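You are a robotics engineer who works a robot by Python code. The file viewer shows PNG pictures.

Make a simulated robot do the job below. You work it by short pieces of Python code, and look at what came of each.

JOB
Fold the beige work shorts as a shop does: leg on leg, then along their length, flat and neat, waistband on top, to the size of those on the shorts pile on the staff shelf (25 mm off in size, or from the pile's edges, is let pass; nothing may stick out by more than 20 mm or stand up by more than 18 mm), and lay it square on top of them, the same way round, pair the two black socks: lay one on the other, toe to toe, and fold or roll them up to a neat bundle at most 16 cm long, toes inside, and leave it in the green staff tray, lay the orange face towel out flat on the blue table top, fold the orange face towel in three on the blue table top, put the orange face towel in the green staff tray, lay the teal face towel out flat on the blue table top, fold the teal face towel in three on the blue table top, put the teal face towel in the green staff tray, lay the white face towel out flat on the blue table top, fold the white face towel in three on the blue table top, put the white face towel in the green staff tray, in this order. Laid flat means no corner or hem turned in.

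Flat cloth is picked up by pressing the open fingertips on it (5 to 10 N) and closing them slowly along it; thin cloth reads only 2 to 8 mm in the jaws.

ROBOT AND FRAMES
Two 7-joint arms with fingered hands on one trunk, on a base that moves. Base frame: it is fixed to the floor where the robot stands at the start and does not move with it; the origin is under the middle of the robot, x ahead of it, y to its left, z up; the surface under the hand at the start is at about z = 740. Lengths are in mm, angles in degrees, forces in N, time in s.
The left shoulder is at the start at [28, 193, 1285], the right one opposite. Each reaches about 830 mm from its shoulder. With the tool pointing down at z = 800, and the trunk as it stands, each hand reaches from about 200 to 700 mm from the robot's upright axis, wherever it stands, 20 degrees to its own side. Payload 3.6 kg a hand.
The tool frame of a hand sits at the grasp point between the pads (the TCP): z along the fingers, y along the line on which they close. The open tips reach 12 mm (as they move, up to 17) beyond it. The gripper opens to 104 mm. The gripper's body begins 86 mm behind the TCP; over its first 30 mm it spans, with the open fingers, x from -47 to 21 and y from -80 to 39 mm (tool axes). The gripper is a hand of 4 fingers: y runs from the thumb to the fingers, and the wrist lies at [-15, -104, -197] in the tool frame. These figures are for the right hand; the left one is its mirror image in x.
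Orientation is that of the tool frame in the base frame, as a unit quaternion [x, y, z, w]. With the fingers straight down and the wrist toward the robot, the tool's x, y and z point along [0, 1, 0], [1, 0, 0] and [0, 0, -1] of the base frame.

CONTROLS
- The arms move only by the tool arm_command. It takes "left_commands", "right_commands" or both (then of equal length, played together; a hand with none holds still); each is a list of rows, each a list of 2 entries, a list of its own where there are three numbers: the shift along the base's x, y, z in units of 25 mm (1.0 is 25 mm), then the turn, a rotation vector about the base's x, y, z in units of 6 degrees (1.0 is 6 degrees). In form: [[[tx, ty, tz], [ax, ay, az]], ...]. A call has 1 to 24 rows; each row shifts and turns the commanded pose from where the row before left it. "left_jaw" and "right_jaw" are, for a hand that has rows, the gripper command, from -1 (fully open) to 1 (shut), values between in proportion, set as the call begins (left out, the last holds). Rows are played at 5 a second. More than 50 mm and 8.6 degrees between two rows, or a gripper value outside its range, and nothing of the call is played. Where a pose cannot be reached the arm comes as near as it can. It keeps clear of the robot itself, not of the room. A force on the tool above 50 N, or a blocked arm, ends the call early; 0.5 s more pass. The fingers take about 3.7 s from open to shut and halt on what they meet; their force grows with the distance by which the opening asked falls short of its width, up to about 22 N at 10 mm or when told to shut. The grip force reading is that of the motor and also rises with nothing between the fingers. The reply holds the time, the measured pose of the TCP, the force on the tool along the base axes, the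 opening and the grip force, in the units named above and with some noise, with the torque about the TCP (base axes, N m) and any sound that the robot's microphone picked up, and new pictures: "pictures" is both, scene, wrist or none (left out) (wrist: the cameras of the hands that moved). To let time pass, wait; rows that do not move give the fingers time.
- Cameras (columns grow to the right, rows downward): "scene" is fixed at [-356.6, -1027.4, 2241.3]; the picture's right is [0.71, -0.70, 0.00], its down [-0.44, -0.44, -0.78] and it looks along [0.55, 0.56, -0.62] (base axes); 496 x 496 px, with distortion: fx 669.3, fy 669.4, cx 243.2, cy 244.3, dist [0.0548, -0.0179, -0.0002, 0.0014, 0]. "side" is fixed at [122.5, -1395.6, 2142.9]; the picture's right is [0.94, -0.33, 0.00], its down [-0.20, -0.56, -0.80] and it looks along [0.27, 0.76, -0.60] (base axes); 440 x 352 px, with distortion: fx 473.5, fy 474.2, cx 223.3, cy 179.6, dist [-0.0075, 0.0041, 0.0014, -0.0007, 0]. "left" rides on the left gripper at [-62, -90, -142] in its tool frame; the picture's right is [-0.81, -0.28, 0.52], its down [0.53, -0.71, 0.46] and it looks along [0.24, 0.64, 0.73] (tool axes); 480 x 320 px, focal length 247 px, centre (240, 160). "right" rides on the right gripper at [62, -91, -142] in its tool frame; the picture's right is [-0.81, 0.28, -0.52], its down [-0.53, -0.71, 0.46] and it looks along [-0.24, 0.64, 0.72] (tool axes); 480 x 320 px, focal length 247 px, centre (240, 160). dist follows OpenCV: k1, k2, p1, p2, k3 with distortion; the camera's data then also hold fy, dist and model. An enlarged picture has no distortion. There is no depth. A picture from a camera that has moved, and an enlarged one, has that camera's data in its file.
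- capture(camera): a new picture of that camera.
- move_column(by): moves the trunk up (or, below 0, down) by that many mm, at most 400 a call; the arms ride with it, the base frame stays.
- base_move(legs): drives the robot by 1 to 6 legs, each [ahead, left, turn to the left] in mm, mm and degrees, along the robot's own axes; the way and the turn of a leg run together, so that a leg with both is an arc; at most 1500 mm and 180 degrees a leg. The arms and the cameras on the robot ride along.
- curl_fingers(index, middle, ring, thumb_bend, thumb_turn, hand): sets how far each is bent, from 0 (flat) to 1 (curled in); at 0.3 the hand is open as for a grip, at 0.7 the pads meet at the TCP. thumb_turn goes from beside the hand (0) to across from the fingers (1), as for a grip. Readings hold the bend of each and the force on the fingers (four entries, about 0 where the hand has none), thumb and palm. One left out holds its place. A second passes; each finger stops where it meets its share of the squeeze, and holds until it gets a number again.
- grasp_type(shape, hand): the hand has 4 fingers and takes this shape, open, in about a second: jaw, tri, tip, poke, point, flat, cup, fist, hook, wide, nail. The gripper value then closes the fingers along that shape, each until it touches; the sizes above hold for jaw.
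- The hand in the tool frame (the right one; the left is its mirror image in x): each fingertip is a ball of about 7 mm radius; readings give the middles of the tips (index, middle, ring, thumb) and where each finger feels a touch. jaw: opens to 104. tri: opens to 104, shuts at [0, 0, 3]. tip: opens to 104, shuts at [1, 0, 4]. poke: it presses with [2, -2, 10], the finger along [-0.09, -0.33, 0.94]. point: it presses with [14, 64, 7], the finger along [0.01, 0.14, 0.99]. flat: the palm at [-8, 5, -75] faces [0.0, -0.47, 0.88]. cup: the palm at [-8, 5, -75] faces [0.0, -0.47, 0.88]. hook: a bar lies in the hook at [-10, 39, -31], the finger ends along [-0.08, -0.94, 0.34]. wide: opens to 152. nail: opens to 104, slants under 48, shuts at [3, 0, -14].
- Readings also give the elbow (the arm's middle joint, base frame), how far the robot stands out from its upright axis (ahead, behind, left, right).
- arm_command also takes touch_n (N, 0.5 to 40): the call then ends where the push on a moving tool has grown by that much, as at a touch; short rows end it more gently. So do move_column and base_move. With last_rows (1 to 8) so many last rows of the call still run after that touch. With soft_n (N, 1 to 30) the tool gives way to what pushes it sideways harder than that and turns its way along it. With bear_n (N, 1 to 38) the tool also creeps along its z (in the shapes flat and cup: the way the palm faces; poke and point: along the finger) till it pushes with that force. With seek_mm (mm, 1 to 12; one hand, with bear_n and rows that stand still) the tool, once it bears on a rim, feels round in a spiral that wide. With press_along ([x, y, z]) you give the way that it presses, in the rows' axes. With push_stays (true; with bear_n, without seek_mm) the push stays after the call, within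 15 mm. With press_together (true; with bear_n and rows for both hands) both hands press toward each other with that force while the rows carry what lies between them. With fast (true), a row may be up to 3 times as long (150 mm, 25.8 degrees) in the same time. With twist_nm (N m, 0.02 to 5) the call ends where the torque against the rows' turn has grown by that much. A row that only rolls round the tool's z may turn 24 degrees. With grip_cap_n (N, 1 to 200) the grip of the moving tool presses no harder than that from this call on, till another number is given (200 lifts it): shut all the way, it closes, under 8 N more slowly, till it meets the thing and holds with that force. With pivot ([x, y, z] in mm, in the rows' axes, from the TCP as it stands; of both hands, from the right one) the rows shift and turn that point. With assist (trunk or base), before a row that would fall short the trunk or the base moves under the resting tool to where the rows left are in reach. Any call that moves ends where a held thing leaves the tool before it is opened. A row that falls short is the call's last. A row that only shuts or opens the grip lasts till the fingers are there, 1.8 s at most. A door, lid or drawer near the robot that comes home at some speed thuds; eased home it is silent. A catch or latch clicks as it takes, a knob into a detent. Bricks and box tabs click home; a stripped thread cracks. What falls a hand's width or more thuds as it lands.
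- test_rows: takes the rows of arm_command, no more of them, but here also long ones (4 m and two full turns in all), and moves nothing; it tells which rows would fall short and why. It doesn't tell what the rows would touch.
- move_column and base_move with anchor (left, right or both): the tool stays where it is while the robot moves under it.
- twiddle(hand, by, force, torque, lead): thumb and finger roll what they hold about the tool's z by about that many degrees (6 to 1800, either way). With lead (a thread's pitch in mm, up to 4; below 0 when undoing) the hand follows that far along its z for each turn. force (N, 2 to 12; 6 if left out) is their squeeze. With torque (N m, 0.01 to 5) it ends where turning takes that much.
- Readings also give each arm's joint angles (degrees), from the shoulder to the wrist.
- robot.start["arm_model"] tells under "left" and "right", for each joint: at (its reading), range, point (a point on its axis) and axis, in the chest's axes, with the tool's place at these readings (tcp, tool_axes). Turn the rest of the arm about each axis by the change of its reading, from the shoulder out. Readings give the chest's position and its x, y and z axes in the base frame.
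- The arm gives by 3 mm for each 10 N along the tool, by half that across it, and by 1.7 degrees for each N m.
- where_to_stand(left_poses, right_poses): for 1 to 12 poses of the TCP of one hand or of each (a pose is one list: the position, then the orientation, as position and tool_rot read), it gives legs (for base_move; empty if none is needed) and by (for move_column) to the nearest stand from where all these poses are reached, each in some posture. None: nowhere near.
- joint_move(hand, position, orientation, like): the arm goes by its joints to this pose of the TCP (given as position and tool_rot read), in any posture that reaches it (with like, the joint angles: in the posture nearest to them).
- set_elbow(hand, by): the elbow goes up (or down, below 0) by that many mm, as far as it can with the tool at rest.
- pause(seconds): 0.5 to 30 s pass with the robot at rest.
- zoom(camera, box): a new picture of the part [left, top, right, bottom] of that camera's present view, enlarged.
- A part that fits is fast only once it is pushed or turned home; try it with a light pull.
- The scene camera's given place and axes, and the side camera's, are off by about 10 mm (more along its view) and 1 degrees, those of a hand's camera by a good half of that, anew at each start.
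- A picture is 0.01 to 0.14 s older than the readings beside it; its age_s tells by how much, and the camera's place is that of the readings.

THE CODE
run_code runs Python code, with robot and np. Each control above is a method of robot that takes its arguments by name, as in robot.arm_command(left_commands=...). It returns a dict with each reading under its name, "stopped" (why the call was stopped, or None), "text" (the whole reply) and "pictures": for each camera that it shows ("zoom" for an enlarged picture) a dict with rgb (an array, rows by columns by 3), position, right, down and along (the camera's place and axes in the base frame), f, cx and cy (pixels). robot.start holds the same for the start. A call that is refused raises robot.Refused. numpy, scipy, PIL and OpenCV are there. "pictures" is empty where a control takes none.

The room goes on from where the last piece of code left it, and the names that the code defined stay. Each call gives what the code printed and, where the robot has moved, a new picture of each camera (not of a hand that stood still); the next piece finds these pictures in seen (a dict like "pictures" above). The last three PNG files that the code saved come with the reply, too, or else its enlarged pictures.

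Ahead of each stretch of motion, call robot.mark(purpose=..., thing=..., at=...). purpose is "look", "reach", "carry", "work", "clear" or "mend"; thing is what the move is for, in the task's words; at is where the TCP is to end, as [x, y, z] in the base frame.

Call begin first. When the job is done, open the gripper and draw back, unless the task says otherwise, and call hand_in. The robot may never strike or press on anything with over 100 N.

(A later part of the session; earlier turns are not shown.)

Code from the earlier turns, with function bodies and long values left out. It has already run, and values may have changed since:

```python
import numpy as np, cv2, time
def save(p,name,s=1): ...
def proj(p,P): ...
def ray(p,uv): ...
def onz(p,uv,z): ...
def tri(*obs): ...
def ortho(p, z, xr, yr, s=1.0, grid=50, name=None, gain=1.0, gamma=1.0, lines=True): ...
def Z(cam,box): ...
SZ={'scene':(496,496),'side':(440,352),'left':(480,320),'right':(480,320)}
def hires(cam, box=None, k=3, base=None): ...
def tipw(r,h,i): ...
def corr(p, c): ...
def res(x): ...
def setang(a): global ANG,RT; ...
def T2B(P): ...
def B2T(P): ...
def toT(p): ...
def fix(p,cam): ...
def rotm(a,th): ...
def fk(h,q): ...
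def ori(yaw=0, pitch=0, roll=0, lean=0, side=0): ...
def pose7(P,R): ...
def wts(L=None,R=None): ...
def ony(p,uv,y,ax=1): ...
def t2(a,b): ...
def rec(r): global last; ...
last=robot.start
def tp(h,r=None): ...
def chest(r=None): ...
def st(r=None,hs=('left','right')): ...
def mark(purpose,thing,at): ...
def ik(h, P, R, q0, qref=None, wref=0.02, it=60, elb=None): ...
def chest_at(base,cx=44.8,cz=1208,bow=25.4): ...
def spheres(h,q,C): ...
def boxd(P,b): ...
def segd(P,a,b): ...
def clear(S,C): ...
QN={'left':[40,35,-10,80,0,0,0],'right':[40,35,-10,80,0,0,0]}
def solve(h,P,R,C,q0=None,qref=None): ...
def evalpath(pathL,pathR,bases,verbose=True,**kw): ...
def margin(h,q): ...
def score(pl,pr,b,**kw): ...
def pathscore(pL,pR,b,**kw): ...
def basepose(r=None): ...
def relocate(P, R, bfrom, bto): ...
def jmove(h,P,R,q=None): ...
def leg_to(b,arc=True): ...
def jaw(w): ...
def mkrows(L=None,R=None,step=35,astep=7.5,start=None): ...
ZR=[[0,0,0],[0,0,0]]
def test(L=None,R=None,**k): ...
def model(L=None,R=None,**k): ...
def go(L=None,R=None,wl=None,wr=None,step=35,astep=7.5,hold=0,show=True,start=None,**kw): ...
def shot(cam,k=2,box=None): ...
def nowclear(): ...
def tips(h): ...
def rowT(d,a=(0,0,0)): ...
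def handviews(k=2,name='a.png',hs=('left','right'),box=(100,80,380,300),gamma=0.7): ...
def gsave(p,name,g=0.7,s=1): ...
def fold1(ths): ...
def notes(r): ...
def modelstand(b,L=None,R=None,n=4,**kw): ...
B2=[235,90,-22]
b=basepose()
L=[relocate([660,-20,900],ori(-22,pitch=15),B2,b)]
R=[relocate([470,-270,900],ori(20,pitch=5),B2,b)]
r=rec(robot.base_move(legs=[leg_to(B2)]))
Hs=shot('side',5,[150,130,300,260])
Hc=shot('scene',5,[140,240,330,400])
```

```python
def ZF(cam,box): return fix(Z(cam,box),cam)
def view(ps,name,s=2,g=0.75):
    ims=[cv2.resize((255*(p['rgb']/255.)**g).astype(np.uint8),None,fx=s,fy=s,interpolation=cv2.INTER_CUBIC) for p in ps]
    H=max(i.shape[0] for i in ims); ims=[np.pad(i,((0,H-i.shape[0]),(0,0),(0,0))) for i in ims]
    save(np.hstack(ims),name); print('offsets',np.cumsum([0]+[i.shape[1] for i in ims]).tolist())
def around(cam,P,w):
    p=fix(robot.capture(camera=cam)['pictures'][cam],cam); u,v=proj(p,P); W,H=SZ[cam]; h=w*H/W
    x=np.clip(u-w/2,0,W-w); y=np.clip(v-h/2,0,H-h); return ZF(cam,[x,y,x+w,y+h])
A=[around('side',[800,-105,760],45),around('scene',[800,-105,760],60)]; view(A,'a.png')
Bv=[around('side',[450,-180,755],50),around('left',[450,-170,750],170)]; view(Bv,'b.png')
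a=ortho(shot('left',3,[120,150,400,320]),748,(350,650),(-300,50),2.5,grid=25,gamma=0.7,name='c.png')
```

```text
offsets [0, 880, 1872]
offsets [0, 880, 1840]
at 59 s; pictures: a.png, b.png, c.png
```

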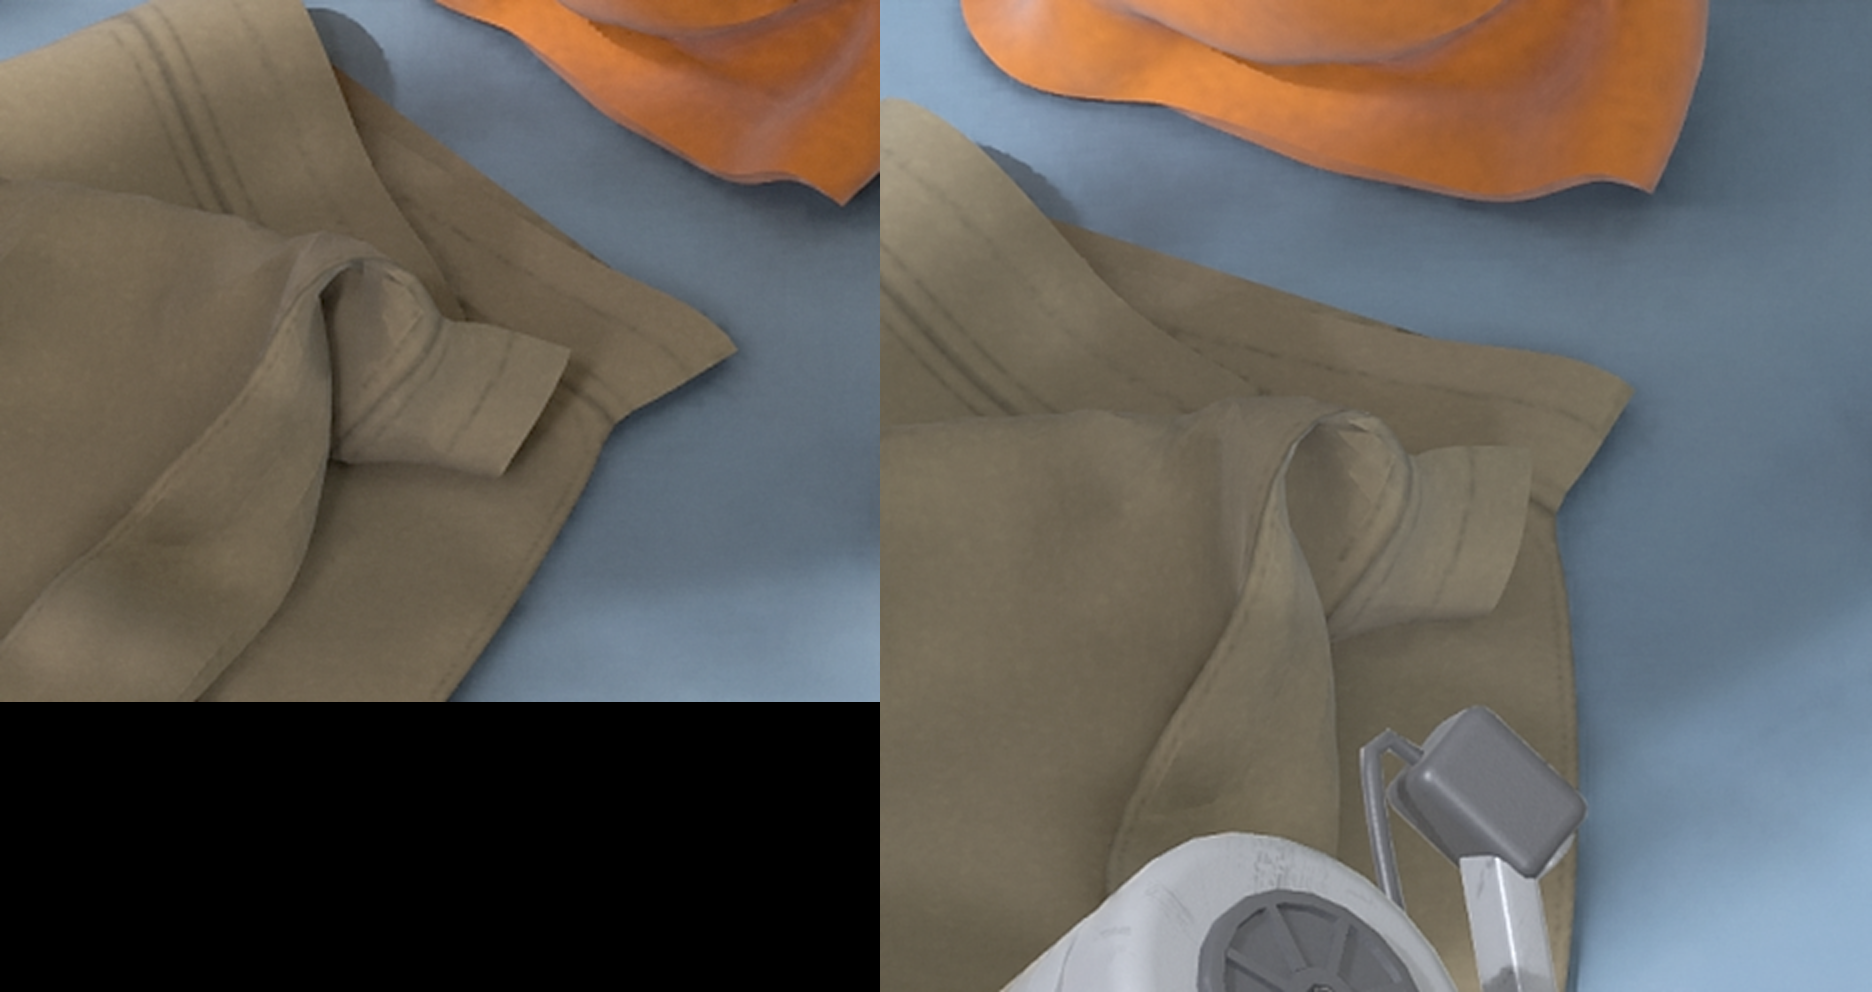

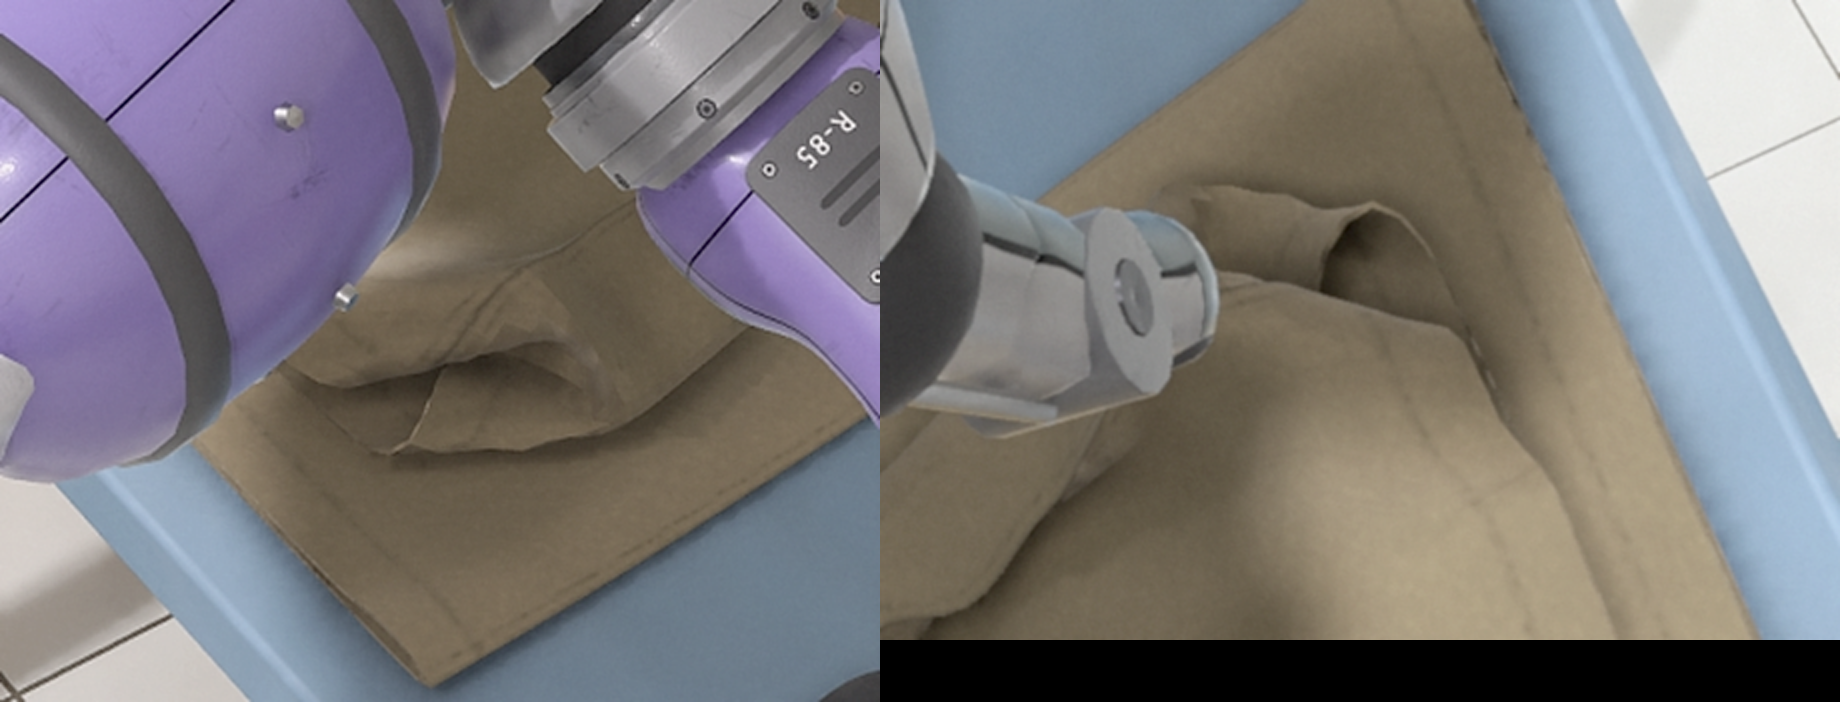

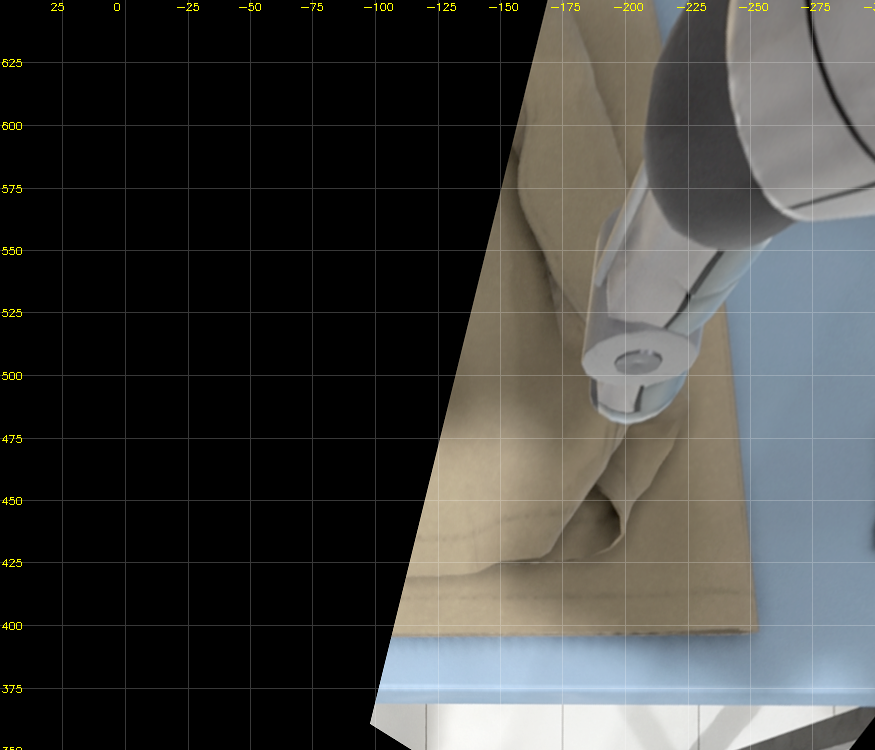

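```python
def T2(ps,*uvs,s=2):
    off=np.cumsum([0]+[p['rgb'].shape[1]*s for p in ps]); obs=[]
    for uv in uvs:
        i=int(np.searchsorted(off,uv[0],side='right')-1); obs.append((ps[i],((uv[0]-off[i]+0.5)/s-0.5,(uv[1]+0.5)/s-0.5)))
    X,e=tri(*obs); return X,round(max(e),1)
def OZ(ps,uv,z,s=2):
    off=np.cumsum([0]+[p['rgb'].shape[1]*s for p in ps]); i=int(np.searchsorted(off,uv[0],side='right')-1)
    return onz(ps[i],((uv[0]-off[i]+0.5)/s-0.5,(uv[1]+0.5)/s-0.5),z)
print('lower corner',T2(A,(737,349),(1634,390)),'notch',T2(A,(610,428),(1557,513)))
print('tab tip',T2(A,(571,349),(1532,451)),'tab near',T2(A,(503,476),(1494,610)),'tab root',T2(A,(440,320),(1416,458)),'tab root near',T2(A,(331,456),(1333,636)))
print('loop top',T2(A,(355,258),(1335,413)))
print('orange',T2(A,(843,204),(1652,193)))
print('hem lower corner',T2(Bv,(430,686),(1463,-10)))
print('hem front-layer tip',T2(Bv,(408,442),(1370,204)),'seam end',T2(Bv,(445,366),(1320,290)),T2(Bv,(445,366),(1450,330)),T2(Bv,(340,388),(1450,330)),'pleat',T2(Bv,(610,425),(1200,187)))
```

```text
lower corner (array([ 873.1, -125.5,  741.5]), 0.6) notch (array([ 830.8, -129.4,  742. ]), 0.3)
tab tip (array([ 814.8, -131.7,  774.2]), 1.0) tab near (array([ 793.6, -134.2,  748.7]), 0.3) tab root (array([ 782.4, -122.6,  793.5]), 0.4) tab root near (array([ 754.8, -118.6,  765.4]), 0.8)
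loop top (array([ 762.7, -115.2,  817.2]), 0.0)
orange (array([ 925.6, -103.3,  746.1]), 0.7)
hem lower corner (array([ 403.3, -241.1,  728.1]), 1.0)
hem front-layer tip (array([ 430.1, -196. ,  755.7]), 2.6) seam end (array([ 447.6, -183.8,  759.1]), 1.4) (array([ 443.7, -172.4,  741.3]), 10.4) (array([ 427.3, -168.3,  750.8]), 0.6) pleat (array([ 471.4, -218.1,  754.3]), 2.5)
at 59 s; pictures: none, as the robot has not moved
```

```python
r=rec(robot.grasp_type(shape='tip',hand='left')); print(r['left_fingertips'],r['left_bend'],r['left_grip_width'])
r=rec(robot.grasp_type(shape='tip',hand='right')); print(r['right_fingertips'],r['right_bend'],r['right_grip_width'])
L=[([600,-100,880],ori(-88,lean=10)),([770,-125,820],ori(-88,lean=14))]
R=[([460,-290,880],ori(-75,lean=0)),([452,-185,810],ori(-66))]
test(L,R);model(L,R)
modelstand(basepose(),L+[([805,-130,772],ori(-90,lean=10)),([866,-114,765],ori(-90,lean=40,side=25))],R+[([455,-180,757],ori(-66)),([405,-238,762],ori(-90,side=45))],n=1)
```

```text
[[-0.5, 56.7, 2.7], [9.0, -3.3, -41.1], [25.4, -7.9, -49.7], [0.3, -58.0, 2.0]] [0.32, 0.9, 0.92, 0.33, 0.97] 92.2
[[0.3, 57.8, 2.3], [-9.4, -3.9, -44.6], [-25.5, -7.1, -53.1], [0.1, -58.8, 1.4]] [0.31, 0.91, 0.93, 0.16, 0.98] 99.6
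test 12 every row is in reach
left fingertips at the last pose, as now bent (base frame): [[792.0, 51.0, 819.0], [768.0, 109.0, 868.0], [780.0, 116.0, 879.0], [754.0, 161.0, 817.0]]
right fingertips at the last pose, as now bent (base frame): [[524.0, -89.0, 808.0], [477.0, -48.0, 854.0], [463.0, -56.0, 863.0], [448.0, 0.0, 809.0]]
model left env (-12, 'shelf', 5, 10) body 47 err 0 jm 15 q [65.0, 17.0, -46.0, 83.0, 44.0, -62.0, -29.0]
model right env (72, 'table', 9, 11) body 100 err 24 jm 1 q [45.0, 44.0, -69.0, 140.0, -1.0, -114.0, 110.0]
l e=0 q=[49, -7, -76, 123, 3, -103, 17] (('table', 2, 124), 28) | r e=0 q=[13, 59, -10, 133, -2, -91, 110] (('table', 9, 153), 152) | arms 30
l e=0 q=[54, 20, -49, 123, 32, -84, -4] (('shelf', 4, 70), 143) | r e=28 q=[35, 51, -33, 143, 12, -114, 96] (('table', 9, 143), 125) | arms 80
l e=0 q=[64, 17, -45, 85, 43, -63, -29] (('shelf', 5, 0), 166) | r e=13 q=[28, 37, -52, 140, -14, -114, 94] (('table', 9, 74), 80) | arms 152
l e=0 q=[68, 12, -43, 62, 53, -57, -45] (('shelf', 4, 14), 154) | r e=0 q=[25, 36, -54, 131, -17, -107, 97] (('table', 9, 21), 85) | arms 181
l e=0 q=[74, 6, -59, 55, 20, -55, -40] (('table', 9, 15), 139) | r e=0 q=[8, 37, 1, 122, 44, -100, 86] (('table', 9, -2), 122) | arms 263
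at 62 s; pictures: scene, right, left, side
```

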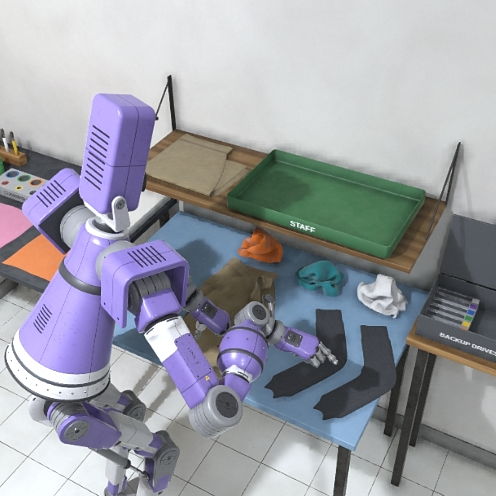

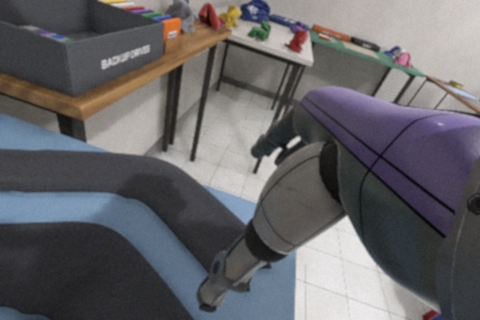

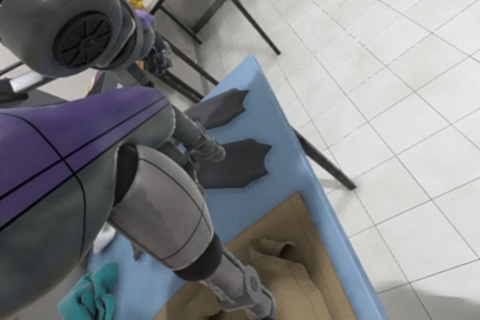

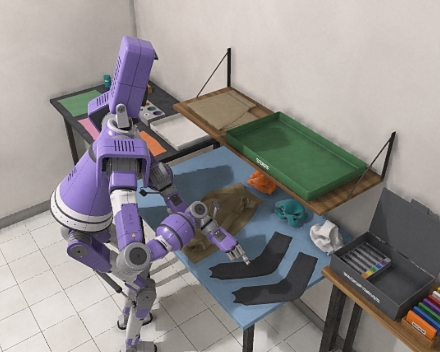

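```python
def tryposes(h,seq,b=None,q0=None,**kw):
    C=chest() if b is None else chest_at(b,**kw); q=np.array(last[h+'_joint angles']) if q0 is None else q0
    for P,R in seq:
        q,e=solve(h,P,R,C,q,QN[h]); S=spheres(h,q,C); print('  ',h,np.round(P).tolist(),'e',round(e),np.round(q).astype(int).tolist(),clear((S[0][:8],S[1][:8]),C),'el',S[0][2])
    print()
tryposes('right',[([455,-180,810],ori(105)),([455,-180,757],ori(105)),([405,-238,765],ori(90,side=40))],q0=QN['right'])
tryposes('right',[([455,-180,810],ori(-60,side=12)),([455,-180,757],ori(-60,side=12)),([405,-238,765],ori(-80,side=45))])
tryposes('left',[([765,-128,815],ori(-90,lean=28)),([805,-130,772],ori(-90,lean=22)),([866,-114,765],ori(-90,lean=45,side=25))])
```

```text
right [455, -180, 810] e 0 [61, 57, -60, 113, -85, 78, 96] (('table', 7, 137), 205) el [ 232.  -385.2 1053.9]
   right [455, -180, 757] e 0 [58, 54, -64, 106, -88, 74, 90] (('table', 7, 84), 205) el [ 236.  -374.3 1035.4]
   right [405, -238, 765] e 0 [49, 56, -59, 69, -41, 92, 52] (('table', 7, 44), 199) el [ 206.  -371.2 1030. ]

   right [455, -180, 810] e 0 [2, -14, -4, 142, -23, -91, 27] (('table', 7, 140), -62) el [160.5   0.  912. ]
   right [455, -180, 757] e 0 [-2, -14, -1, 133, -21, -79, 30] (('table', 7, 87), -70) el [143.7   4.6 917.7]
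   right [405, -238, 765] e 0 [8, 16, 15, 123, 31, -107, 59] (('table', 7, 83), 61) el [ 126.6 -169.3  906.8]

   left [765, -128, 815] e 0 [59, 17, -47, 91, 27, -58, -28] (('shelf', 5, 21), 171) el [568.2 238.5 958.6]
   left [805, -130, 772] e 0 [63, 12, -43, 71, 38, -52, -42] (('shelf', 4, 33), 161) el [575.  208.9 967.1]
   left [866, -114, 765] e 0 [67, 3, -45, 57, 7, -54, -49] (('shelf', 4, 38), 142) el [571.1 152.1 980. ]
at 62 s; pictures: none, as the robot has not moved
```

```python
L=[([600,-110,890],ori(-88,lean=25)),([730,-126,865],ori(-90,lean=42)),([805,-130,822],ori(-90,lean=32))]
R=[([465,-330,870],ori(-82,lean=8,side=-3)),([455,-230,835],ori(-72,side=5)),([452,-182,790],ori(-66,side=6))]
model(L,R,step=30)
mark('mend','beige work shorts',[806,-131,771])
go(L,R,wl=30,wr=26,step=30); nowclear()
print(tips('left'),tips('right'))
A=[around('left',[800,-128,785],150),around('side',[800,-120,780],45)]; view(A,'a.png')
Bv=[around('right',[450,-185,765],150),around('side',[450,-185,765],45)]; view(Bv,'b.png')
```

```text
model left env (2, 'shelf', 4, 14) body 43 err 0 jm 14 q [70.0, 22.0, -60.0, 85.0, 30.0, -49.0, -21.0]
model right env (51, 'table', 9, 14) body 90 err 10 jm 1 q [26.0, 40.0, -48.0, 138.0, -6.0, -109.0, 97.0]
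t 65.2 stopped None | base [240.   92.3] -23.2 chest [ 276.5   75.7 1208.9] bow 25.3 [-432.0, 104.0]
  left [ 805.  -130.2  822. ] y [0.0, -1.0, 0.0] z [0.53, -0.0, -0.85] F [0.6 0.9 0.5] w 29.1 gf 0.2 ff [0.1, 0.0, 0.0, 0.1, 0.0, 0.0] 
     el [ 619.5  247.6 1012. ] q [73.5, 23.6, -65.5, 84.7, 31.0, -47.0, -16.9]
  right [ 452.1 -181.9  790.3] y [0.4, -0.91, -0.1] z [-0.0, 0.11, -0.99] F [-0.2 -0.2  0.3] w 27.9 gf 0.1 ff [0.1, 0.0, 0.0, 0.1, 0.0, 0.0] 
     el [ 186.5 -310.1  962. ] q [33.4, 43.6, -56.1, 137.7, -1.2, -109.5, 104.4]
  clear left (('shelf', 4, -4), 165)
  clear right (('table', 7, 120), 99)
[[ 808.3 -152.4  818.9]
 [ 787.4 -126.2  866.3]
 [ 796.4 -122.4  881.7]
 [ 807.1 -107.3  819.1]] [[ 459.6 -199.8  783.8]
 [ 442.4 -187.2  837.1]
 [ 426.8 -191.5  846.2]
 [ 444.  -162.2  789.4]]
offsets [0, 960, 1840]
offsets [0, 960, 1840]
at 65 s; pictures: scene, right, left, side, a.png, b.png
```

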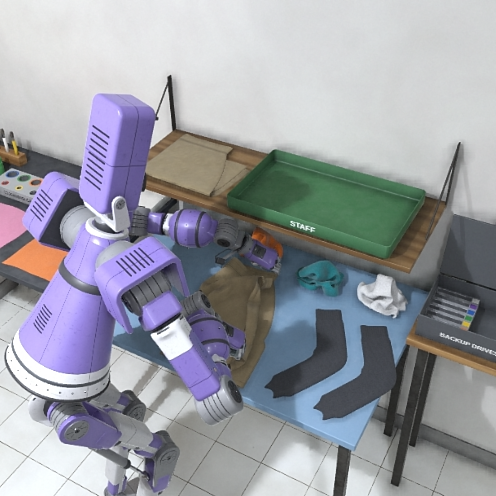

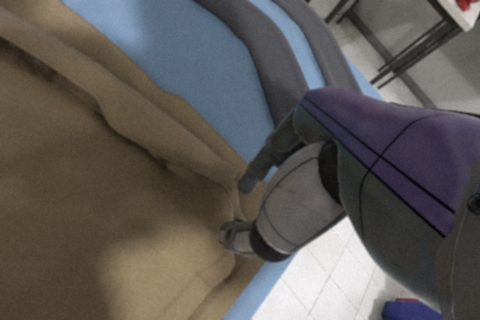

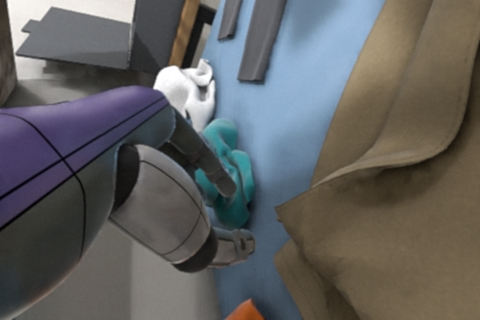

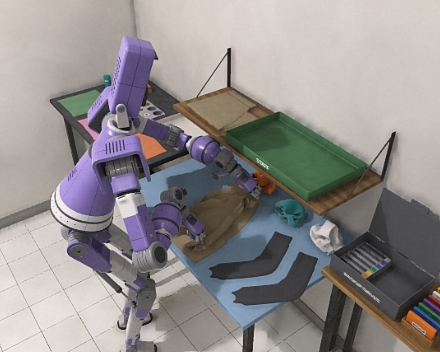

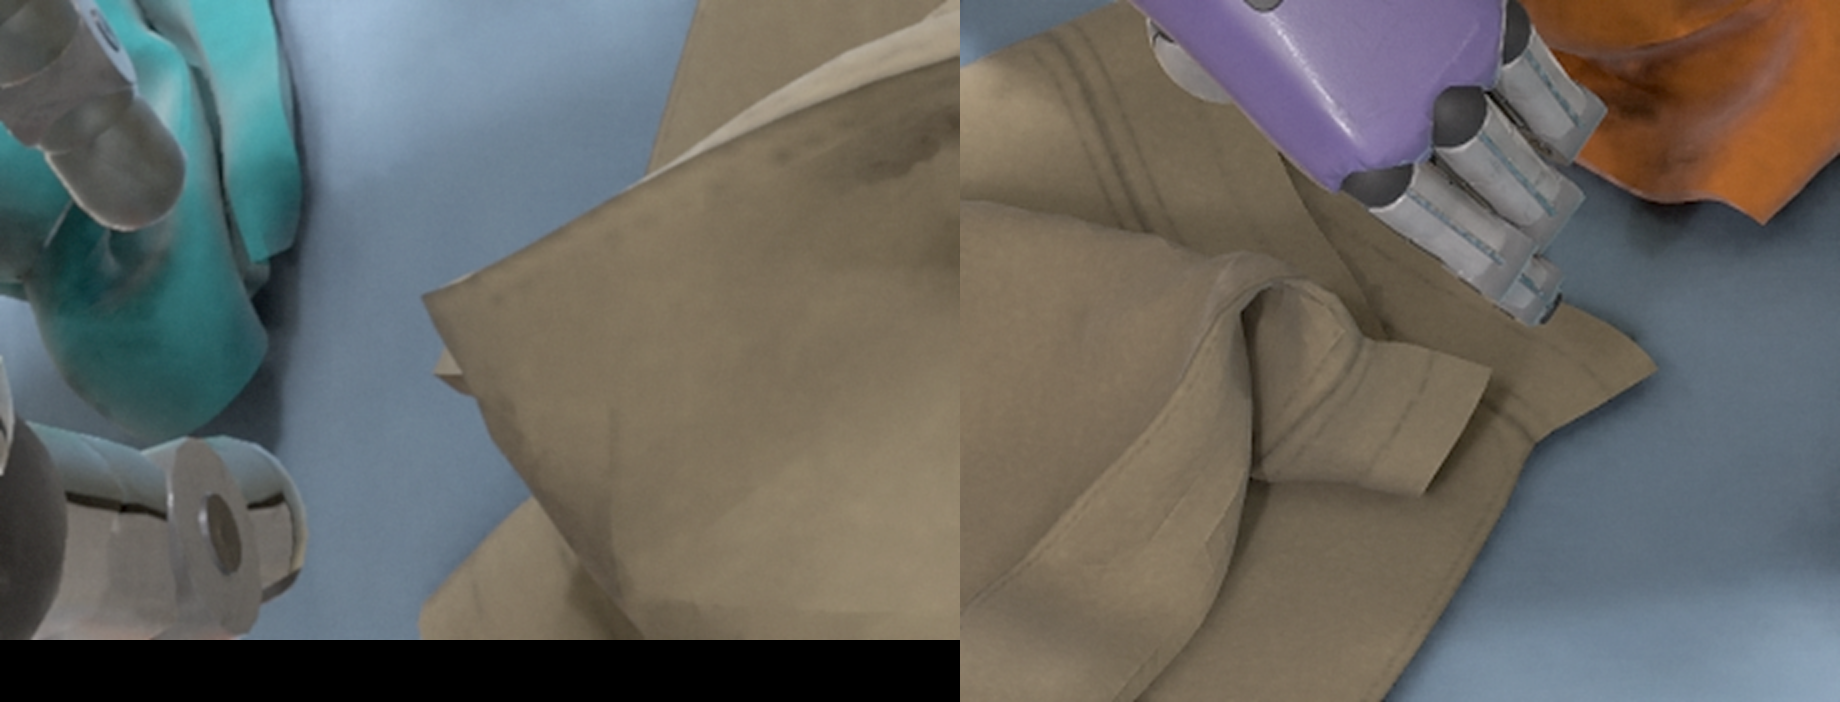

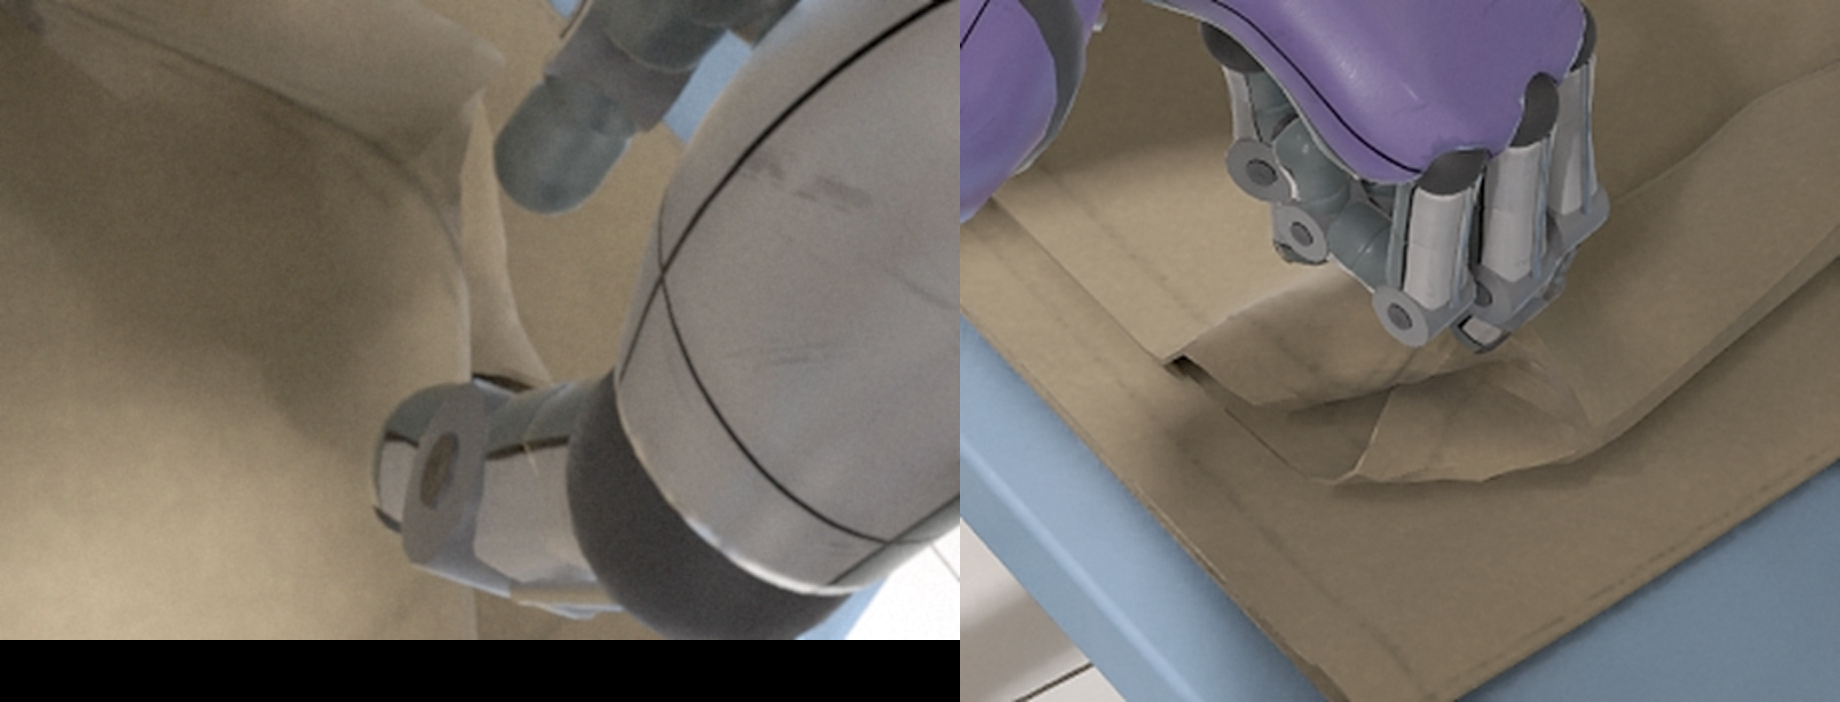

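```python
print(T2(A,(435,375),(1491,368)), T2(A,(423,297),(1275,278)))
r=rec(robot.set_elbow(hand='left',by=-70)); print(notes(r)); st(hs=['left']); nowclear()
L=[([808,-131,795],ori(-90,lean=27)),([808,-131,772],ori(-90,lean=24))]
model(L,None,step=12)
```

```text
(array([ 815.9, -132.1,  777.7]), 2.2) (array([ 768.3, -111.3,  816.3]), 4.1)
[]
t 66.6 stopped None | base [240.   92.4] -23.2 chest [ 276.8   75.8 1208.9] bow 25.3 [-432.0, 104.0]
  left [ 805.  -129.6  821.7] y [0.0, -1.0, 0.0] z [0.53, -0.0, -0.85] F [0.8 0.7 0.5] w 29.1 gf 0.1 ff [0.0, 0.1, 0.0, 0.0, 0.1, 0.0] 
     el [546.2 206.3 945. ] q [55.9, 9.1, -33.9, 84.8, 22.7, -58.0, -43.9]
  clear left (('shelf', 5, 17), 164)
  clear right (('table', 7, 120), 99)
model left env (24, 'shelf', 5, 0) body 159 err 0 jm 30 q [58.0, 7.0, -33.0, 72.0, 31.0, -54.0, -49.0]
at 67 s; pictures: scene, side
```

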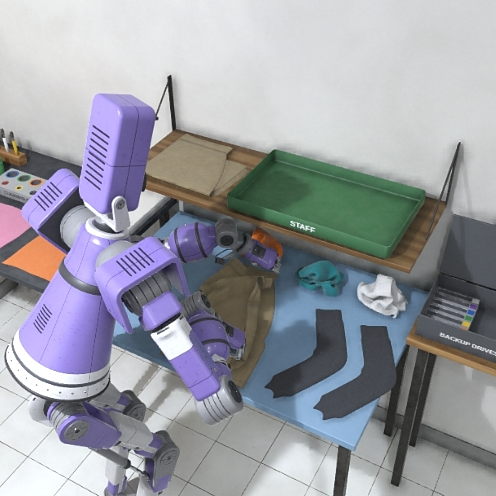

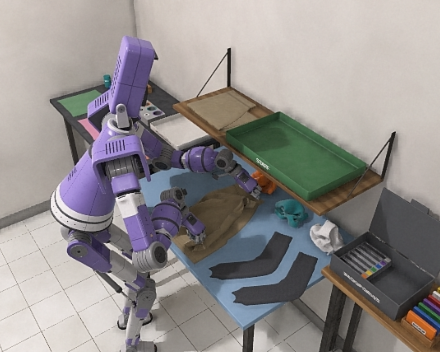

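```python
go([([806,-131,797],ori(-90,lean=27)),([802,-131,774],ori(-90,lean=24))],None,step=12,show=False)
def shut(h,w=0,n=1,**kw):
    hs=[h] if isinstance(h,str) else h
    k={}
    for x in hs: k[x+'_commands']=[ZR]*n; k[x+'_jaw']=jaw(w)
    r=rec(robot.arm_command(**k,**kw)); print(notes(r)); st(hs=hs); return r
shut('left'); print(tips('left')); nowclear()
A=[around('left',[800,-128,780],150),around('side',[800,-120,780],45)]; view(A,'a.png')
```

```text
['left_mean force: [0.59, 0.34, 0.48]', 'right_mean force: [0.05, -0.3, -0.01]']
t 70.5 stopped None | base [240.   92.3] -23.2 chest [ 276.5   75.8 1209.4] bow 25.3 [-432.0, 104.0]
  left [ 801.4 -131.5  774. ] y [-0.0, -1.0, -0.0] z [0.41, 0.0, -0.91] F [0.7 0.2 0.6] w 0.0 gf 22.0 ff [0.1, 0.0, 0.1, 0.0, 0.0, 0.0] 
     el [565.4 207.8 960. ] q [60.3, 11.1, -40.5, 73.4, 33.8, -52.2, -42.5]
[[ 800.3 -135.8  770.4]
 [ 788.3 -127.6  824.7]
 [ 799.8 -124.1  838.4]
 [ 803.  -122.7  769.7]]
  clear left (('shelf', 4, 39), 162)
  clear right (('table', 7, 119), 99)
offsets [0, 960, 1840]
at 70 s; pictures: scene, left, side, a.png
```

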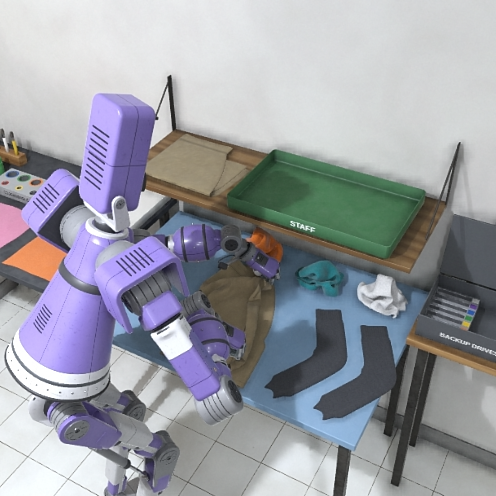

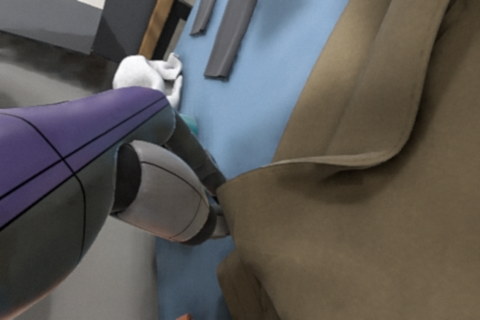

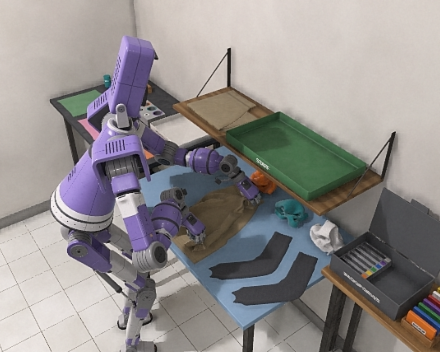

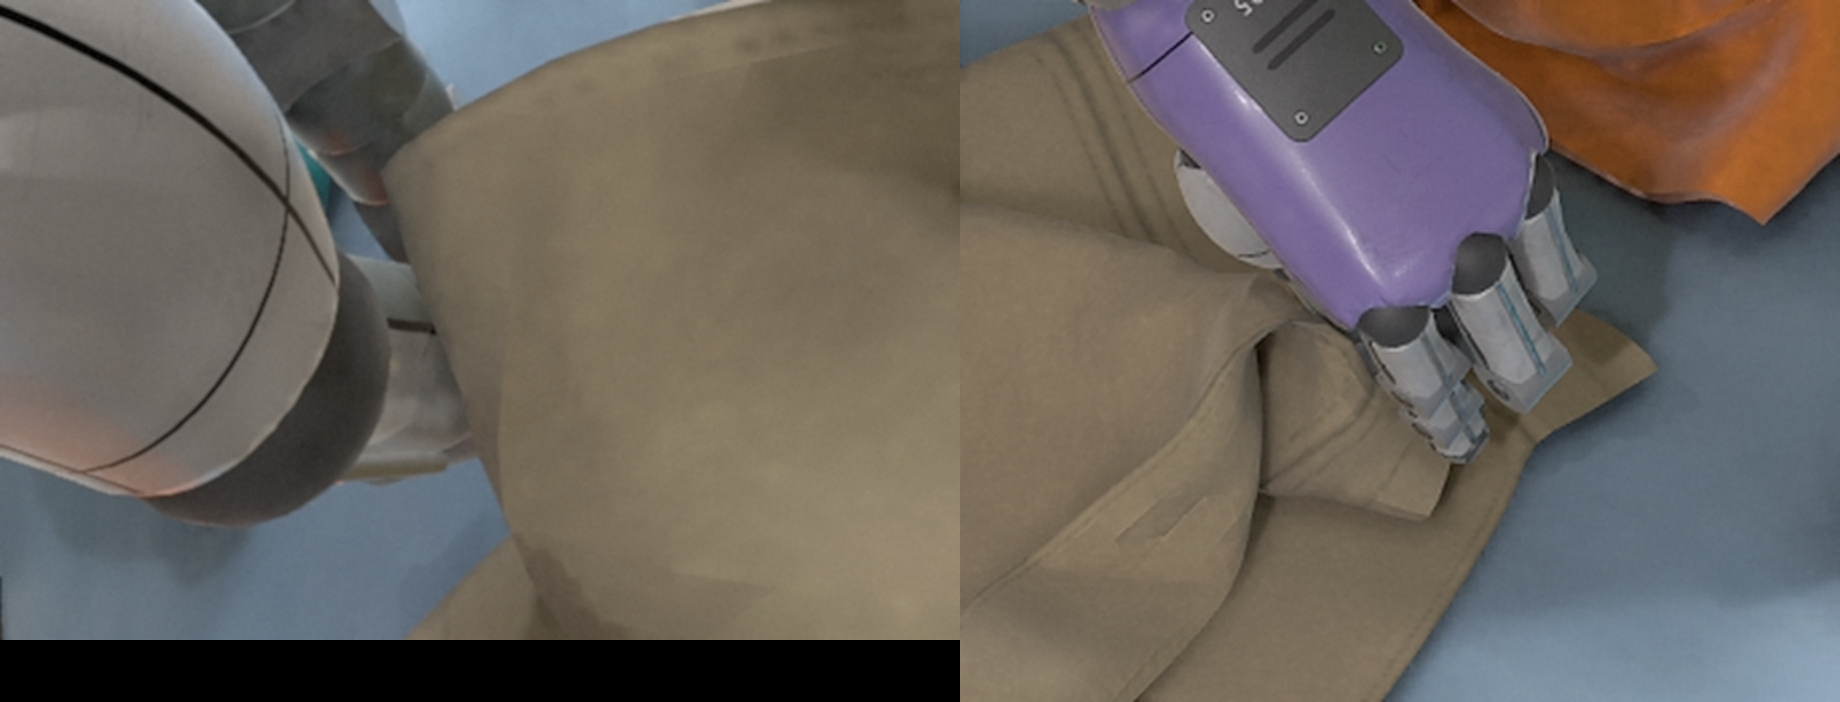

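```python
L=[([825,-124,785],ori(-90,lean=35,side=8)),([850,-118,783],ori(-90,lean=43,side=16)),([862,-116,778],ori(-90,lean=47,side=20))]
model(L,None,step=10)
go(L,None,step=10); nowclear()
Hs=shot('side',5,[170,150,290,270]); gsave(Hs,'a.png',0.8,1.5)
Hl=shot('left',2); gsave(Hl,'b.png')
```

```text
model left env (29, 'table', 9, 6) body 150 err 0 jm 31 q [66.0, 8.0, -50.0, 65.0, 9.0, -52.0, -43.0]
t 72.5 stopped None | base [240.   92.4] -23.2 chest [ 276.5   75.8 1209.4] bow 25.3 [-432.0, 104.0]
  left [ 862.3 -116.   777.8] y [0.0, -0.94, -0.34] z [0.73, 0.24, -0.64] F [0.2 0.3 0.6] w 0.0 gf 22.5 ff [0.1, 0.1, 0.0, 0.0, 0.1, 0.1] 
     el [578.2 177.7 978. ] q [66.3, 7.6, -49.9, 64.3, 9.1, -52.0, -42.8]
  clear left (('shelf', 4, 37), 150)
  clear right (('table', 7, 119), 99)
at 72 s; pictures: scene, left, side, a.png, b.png
```

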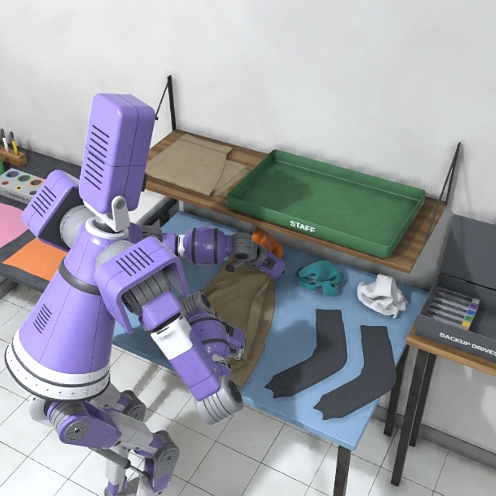

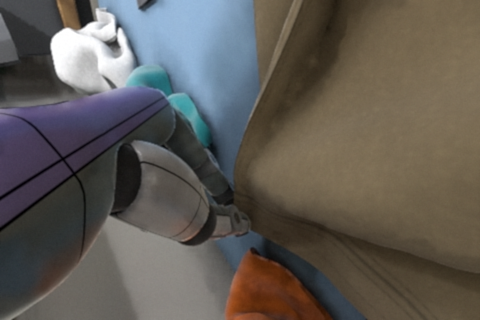

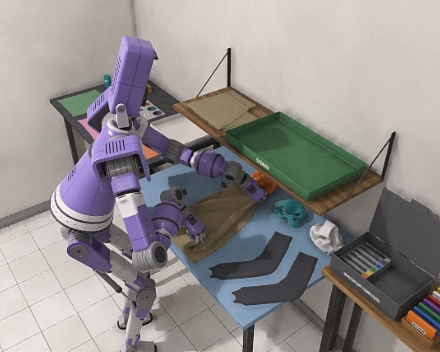

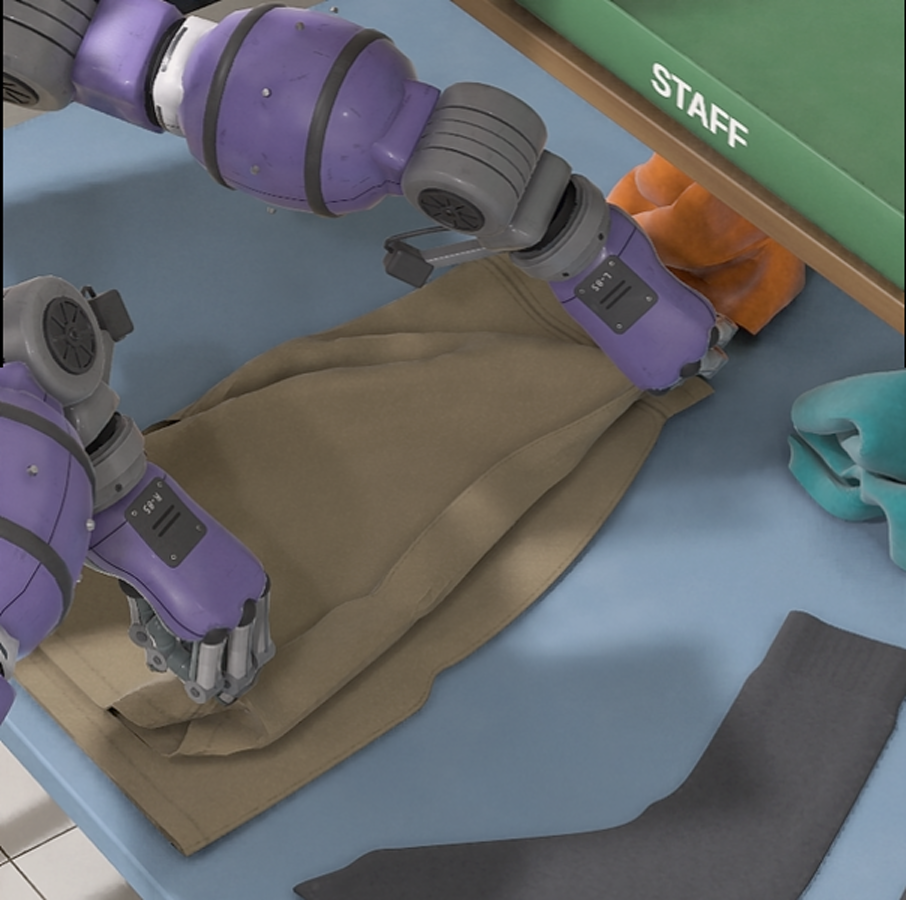

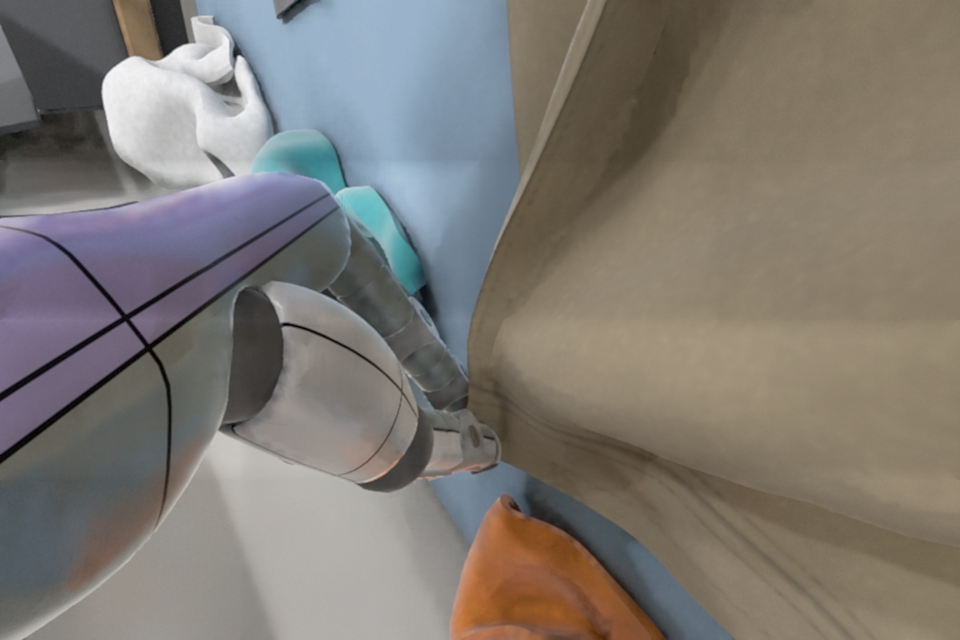

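```python
R=[([520,-165,800],ori(-76,side=3)),([590,-150,797],ori(-80,side=0))]
model(None,R,step=25)
go(None,R,wr=34,step=25); nowclear()
A=[around('right',[610,-150,765],190),around('side',[610,-160,765],55)]; view(A,'a.png')
Hl=shot('left',2); 
```

```text
model right env (55, 'table', 9, 0) body 83 err 37 jm 1 q [34.0, -1.0, -35.0, 108.0, -36.0, -112.0, 77.0]
['right hand out of reach, approached as far as the arm can: row 6 (row 6: the arm would meet the other arm; short by 4.0 mm and 0.0 degrees)']
t 74.1 stopped None | base [240.   92.4] -23.2 chest [ 277.2   75.8 1208.5] bow 25.4 [-432.0, 104.0]
  right [ 586.1 -150.9  796.7] y [0.18, -0.98, -0.0] z [-0.0, 0.0, -1.0] F [ 0.2 -0.2  0.1] w 35.5 gf 0.0 ff [0.0, 0.1, 0.0, 0.0, 0.0, 0.0] 
     el [ 292.1 -132.2  897. ] q [35.5, 1.9, -38.1, 108.9, -32.1, -114.7, 79.5]
  clear left (('shelf', 4, 37), 150)
  clear right (('table', 2, 115), 94)
offsets [0, 960, 1840]
at 74 s; pictures: scene, right, side, a.png
```

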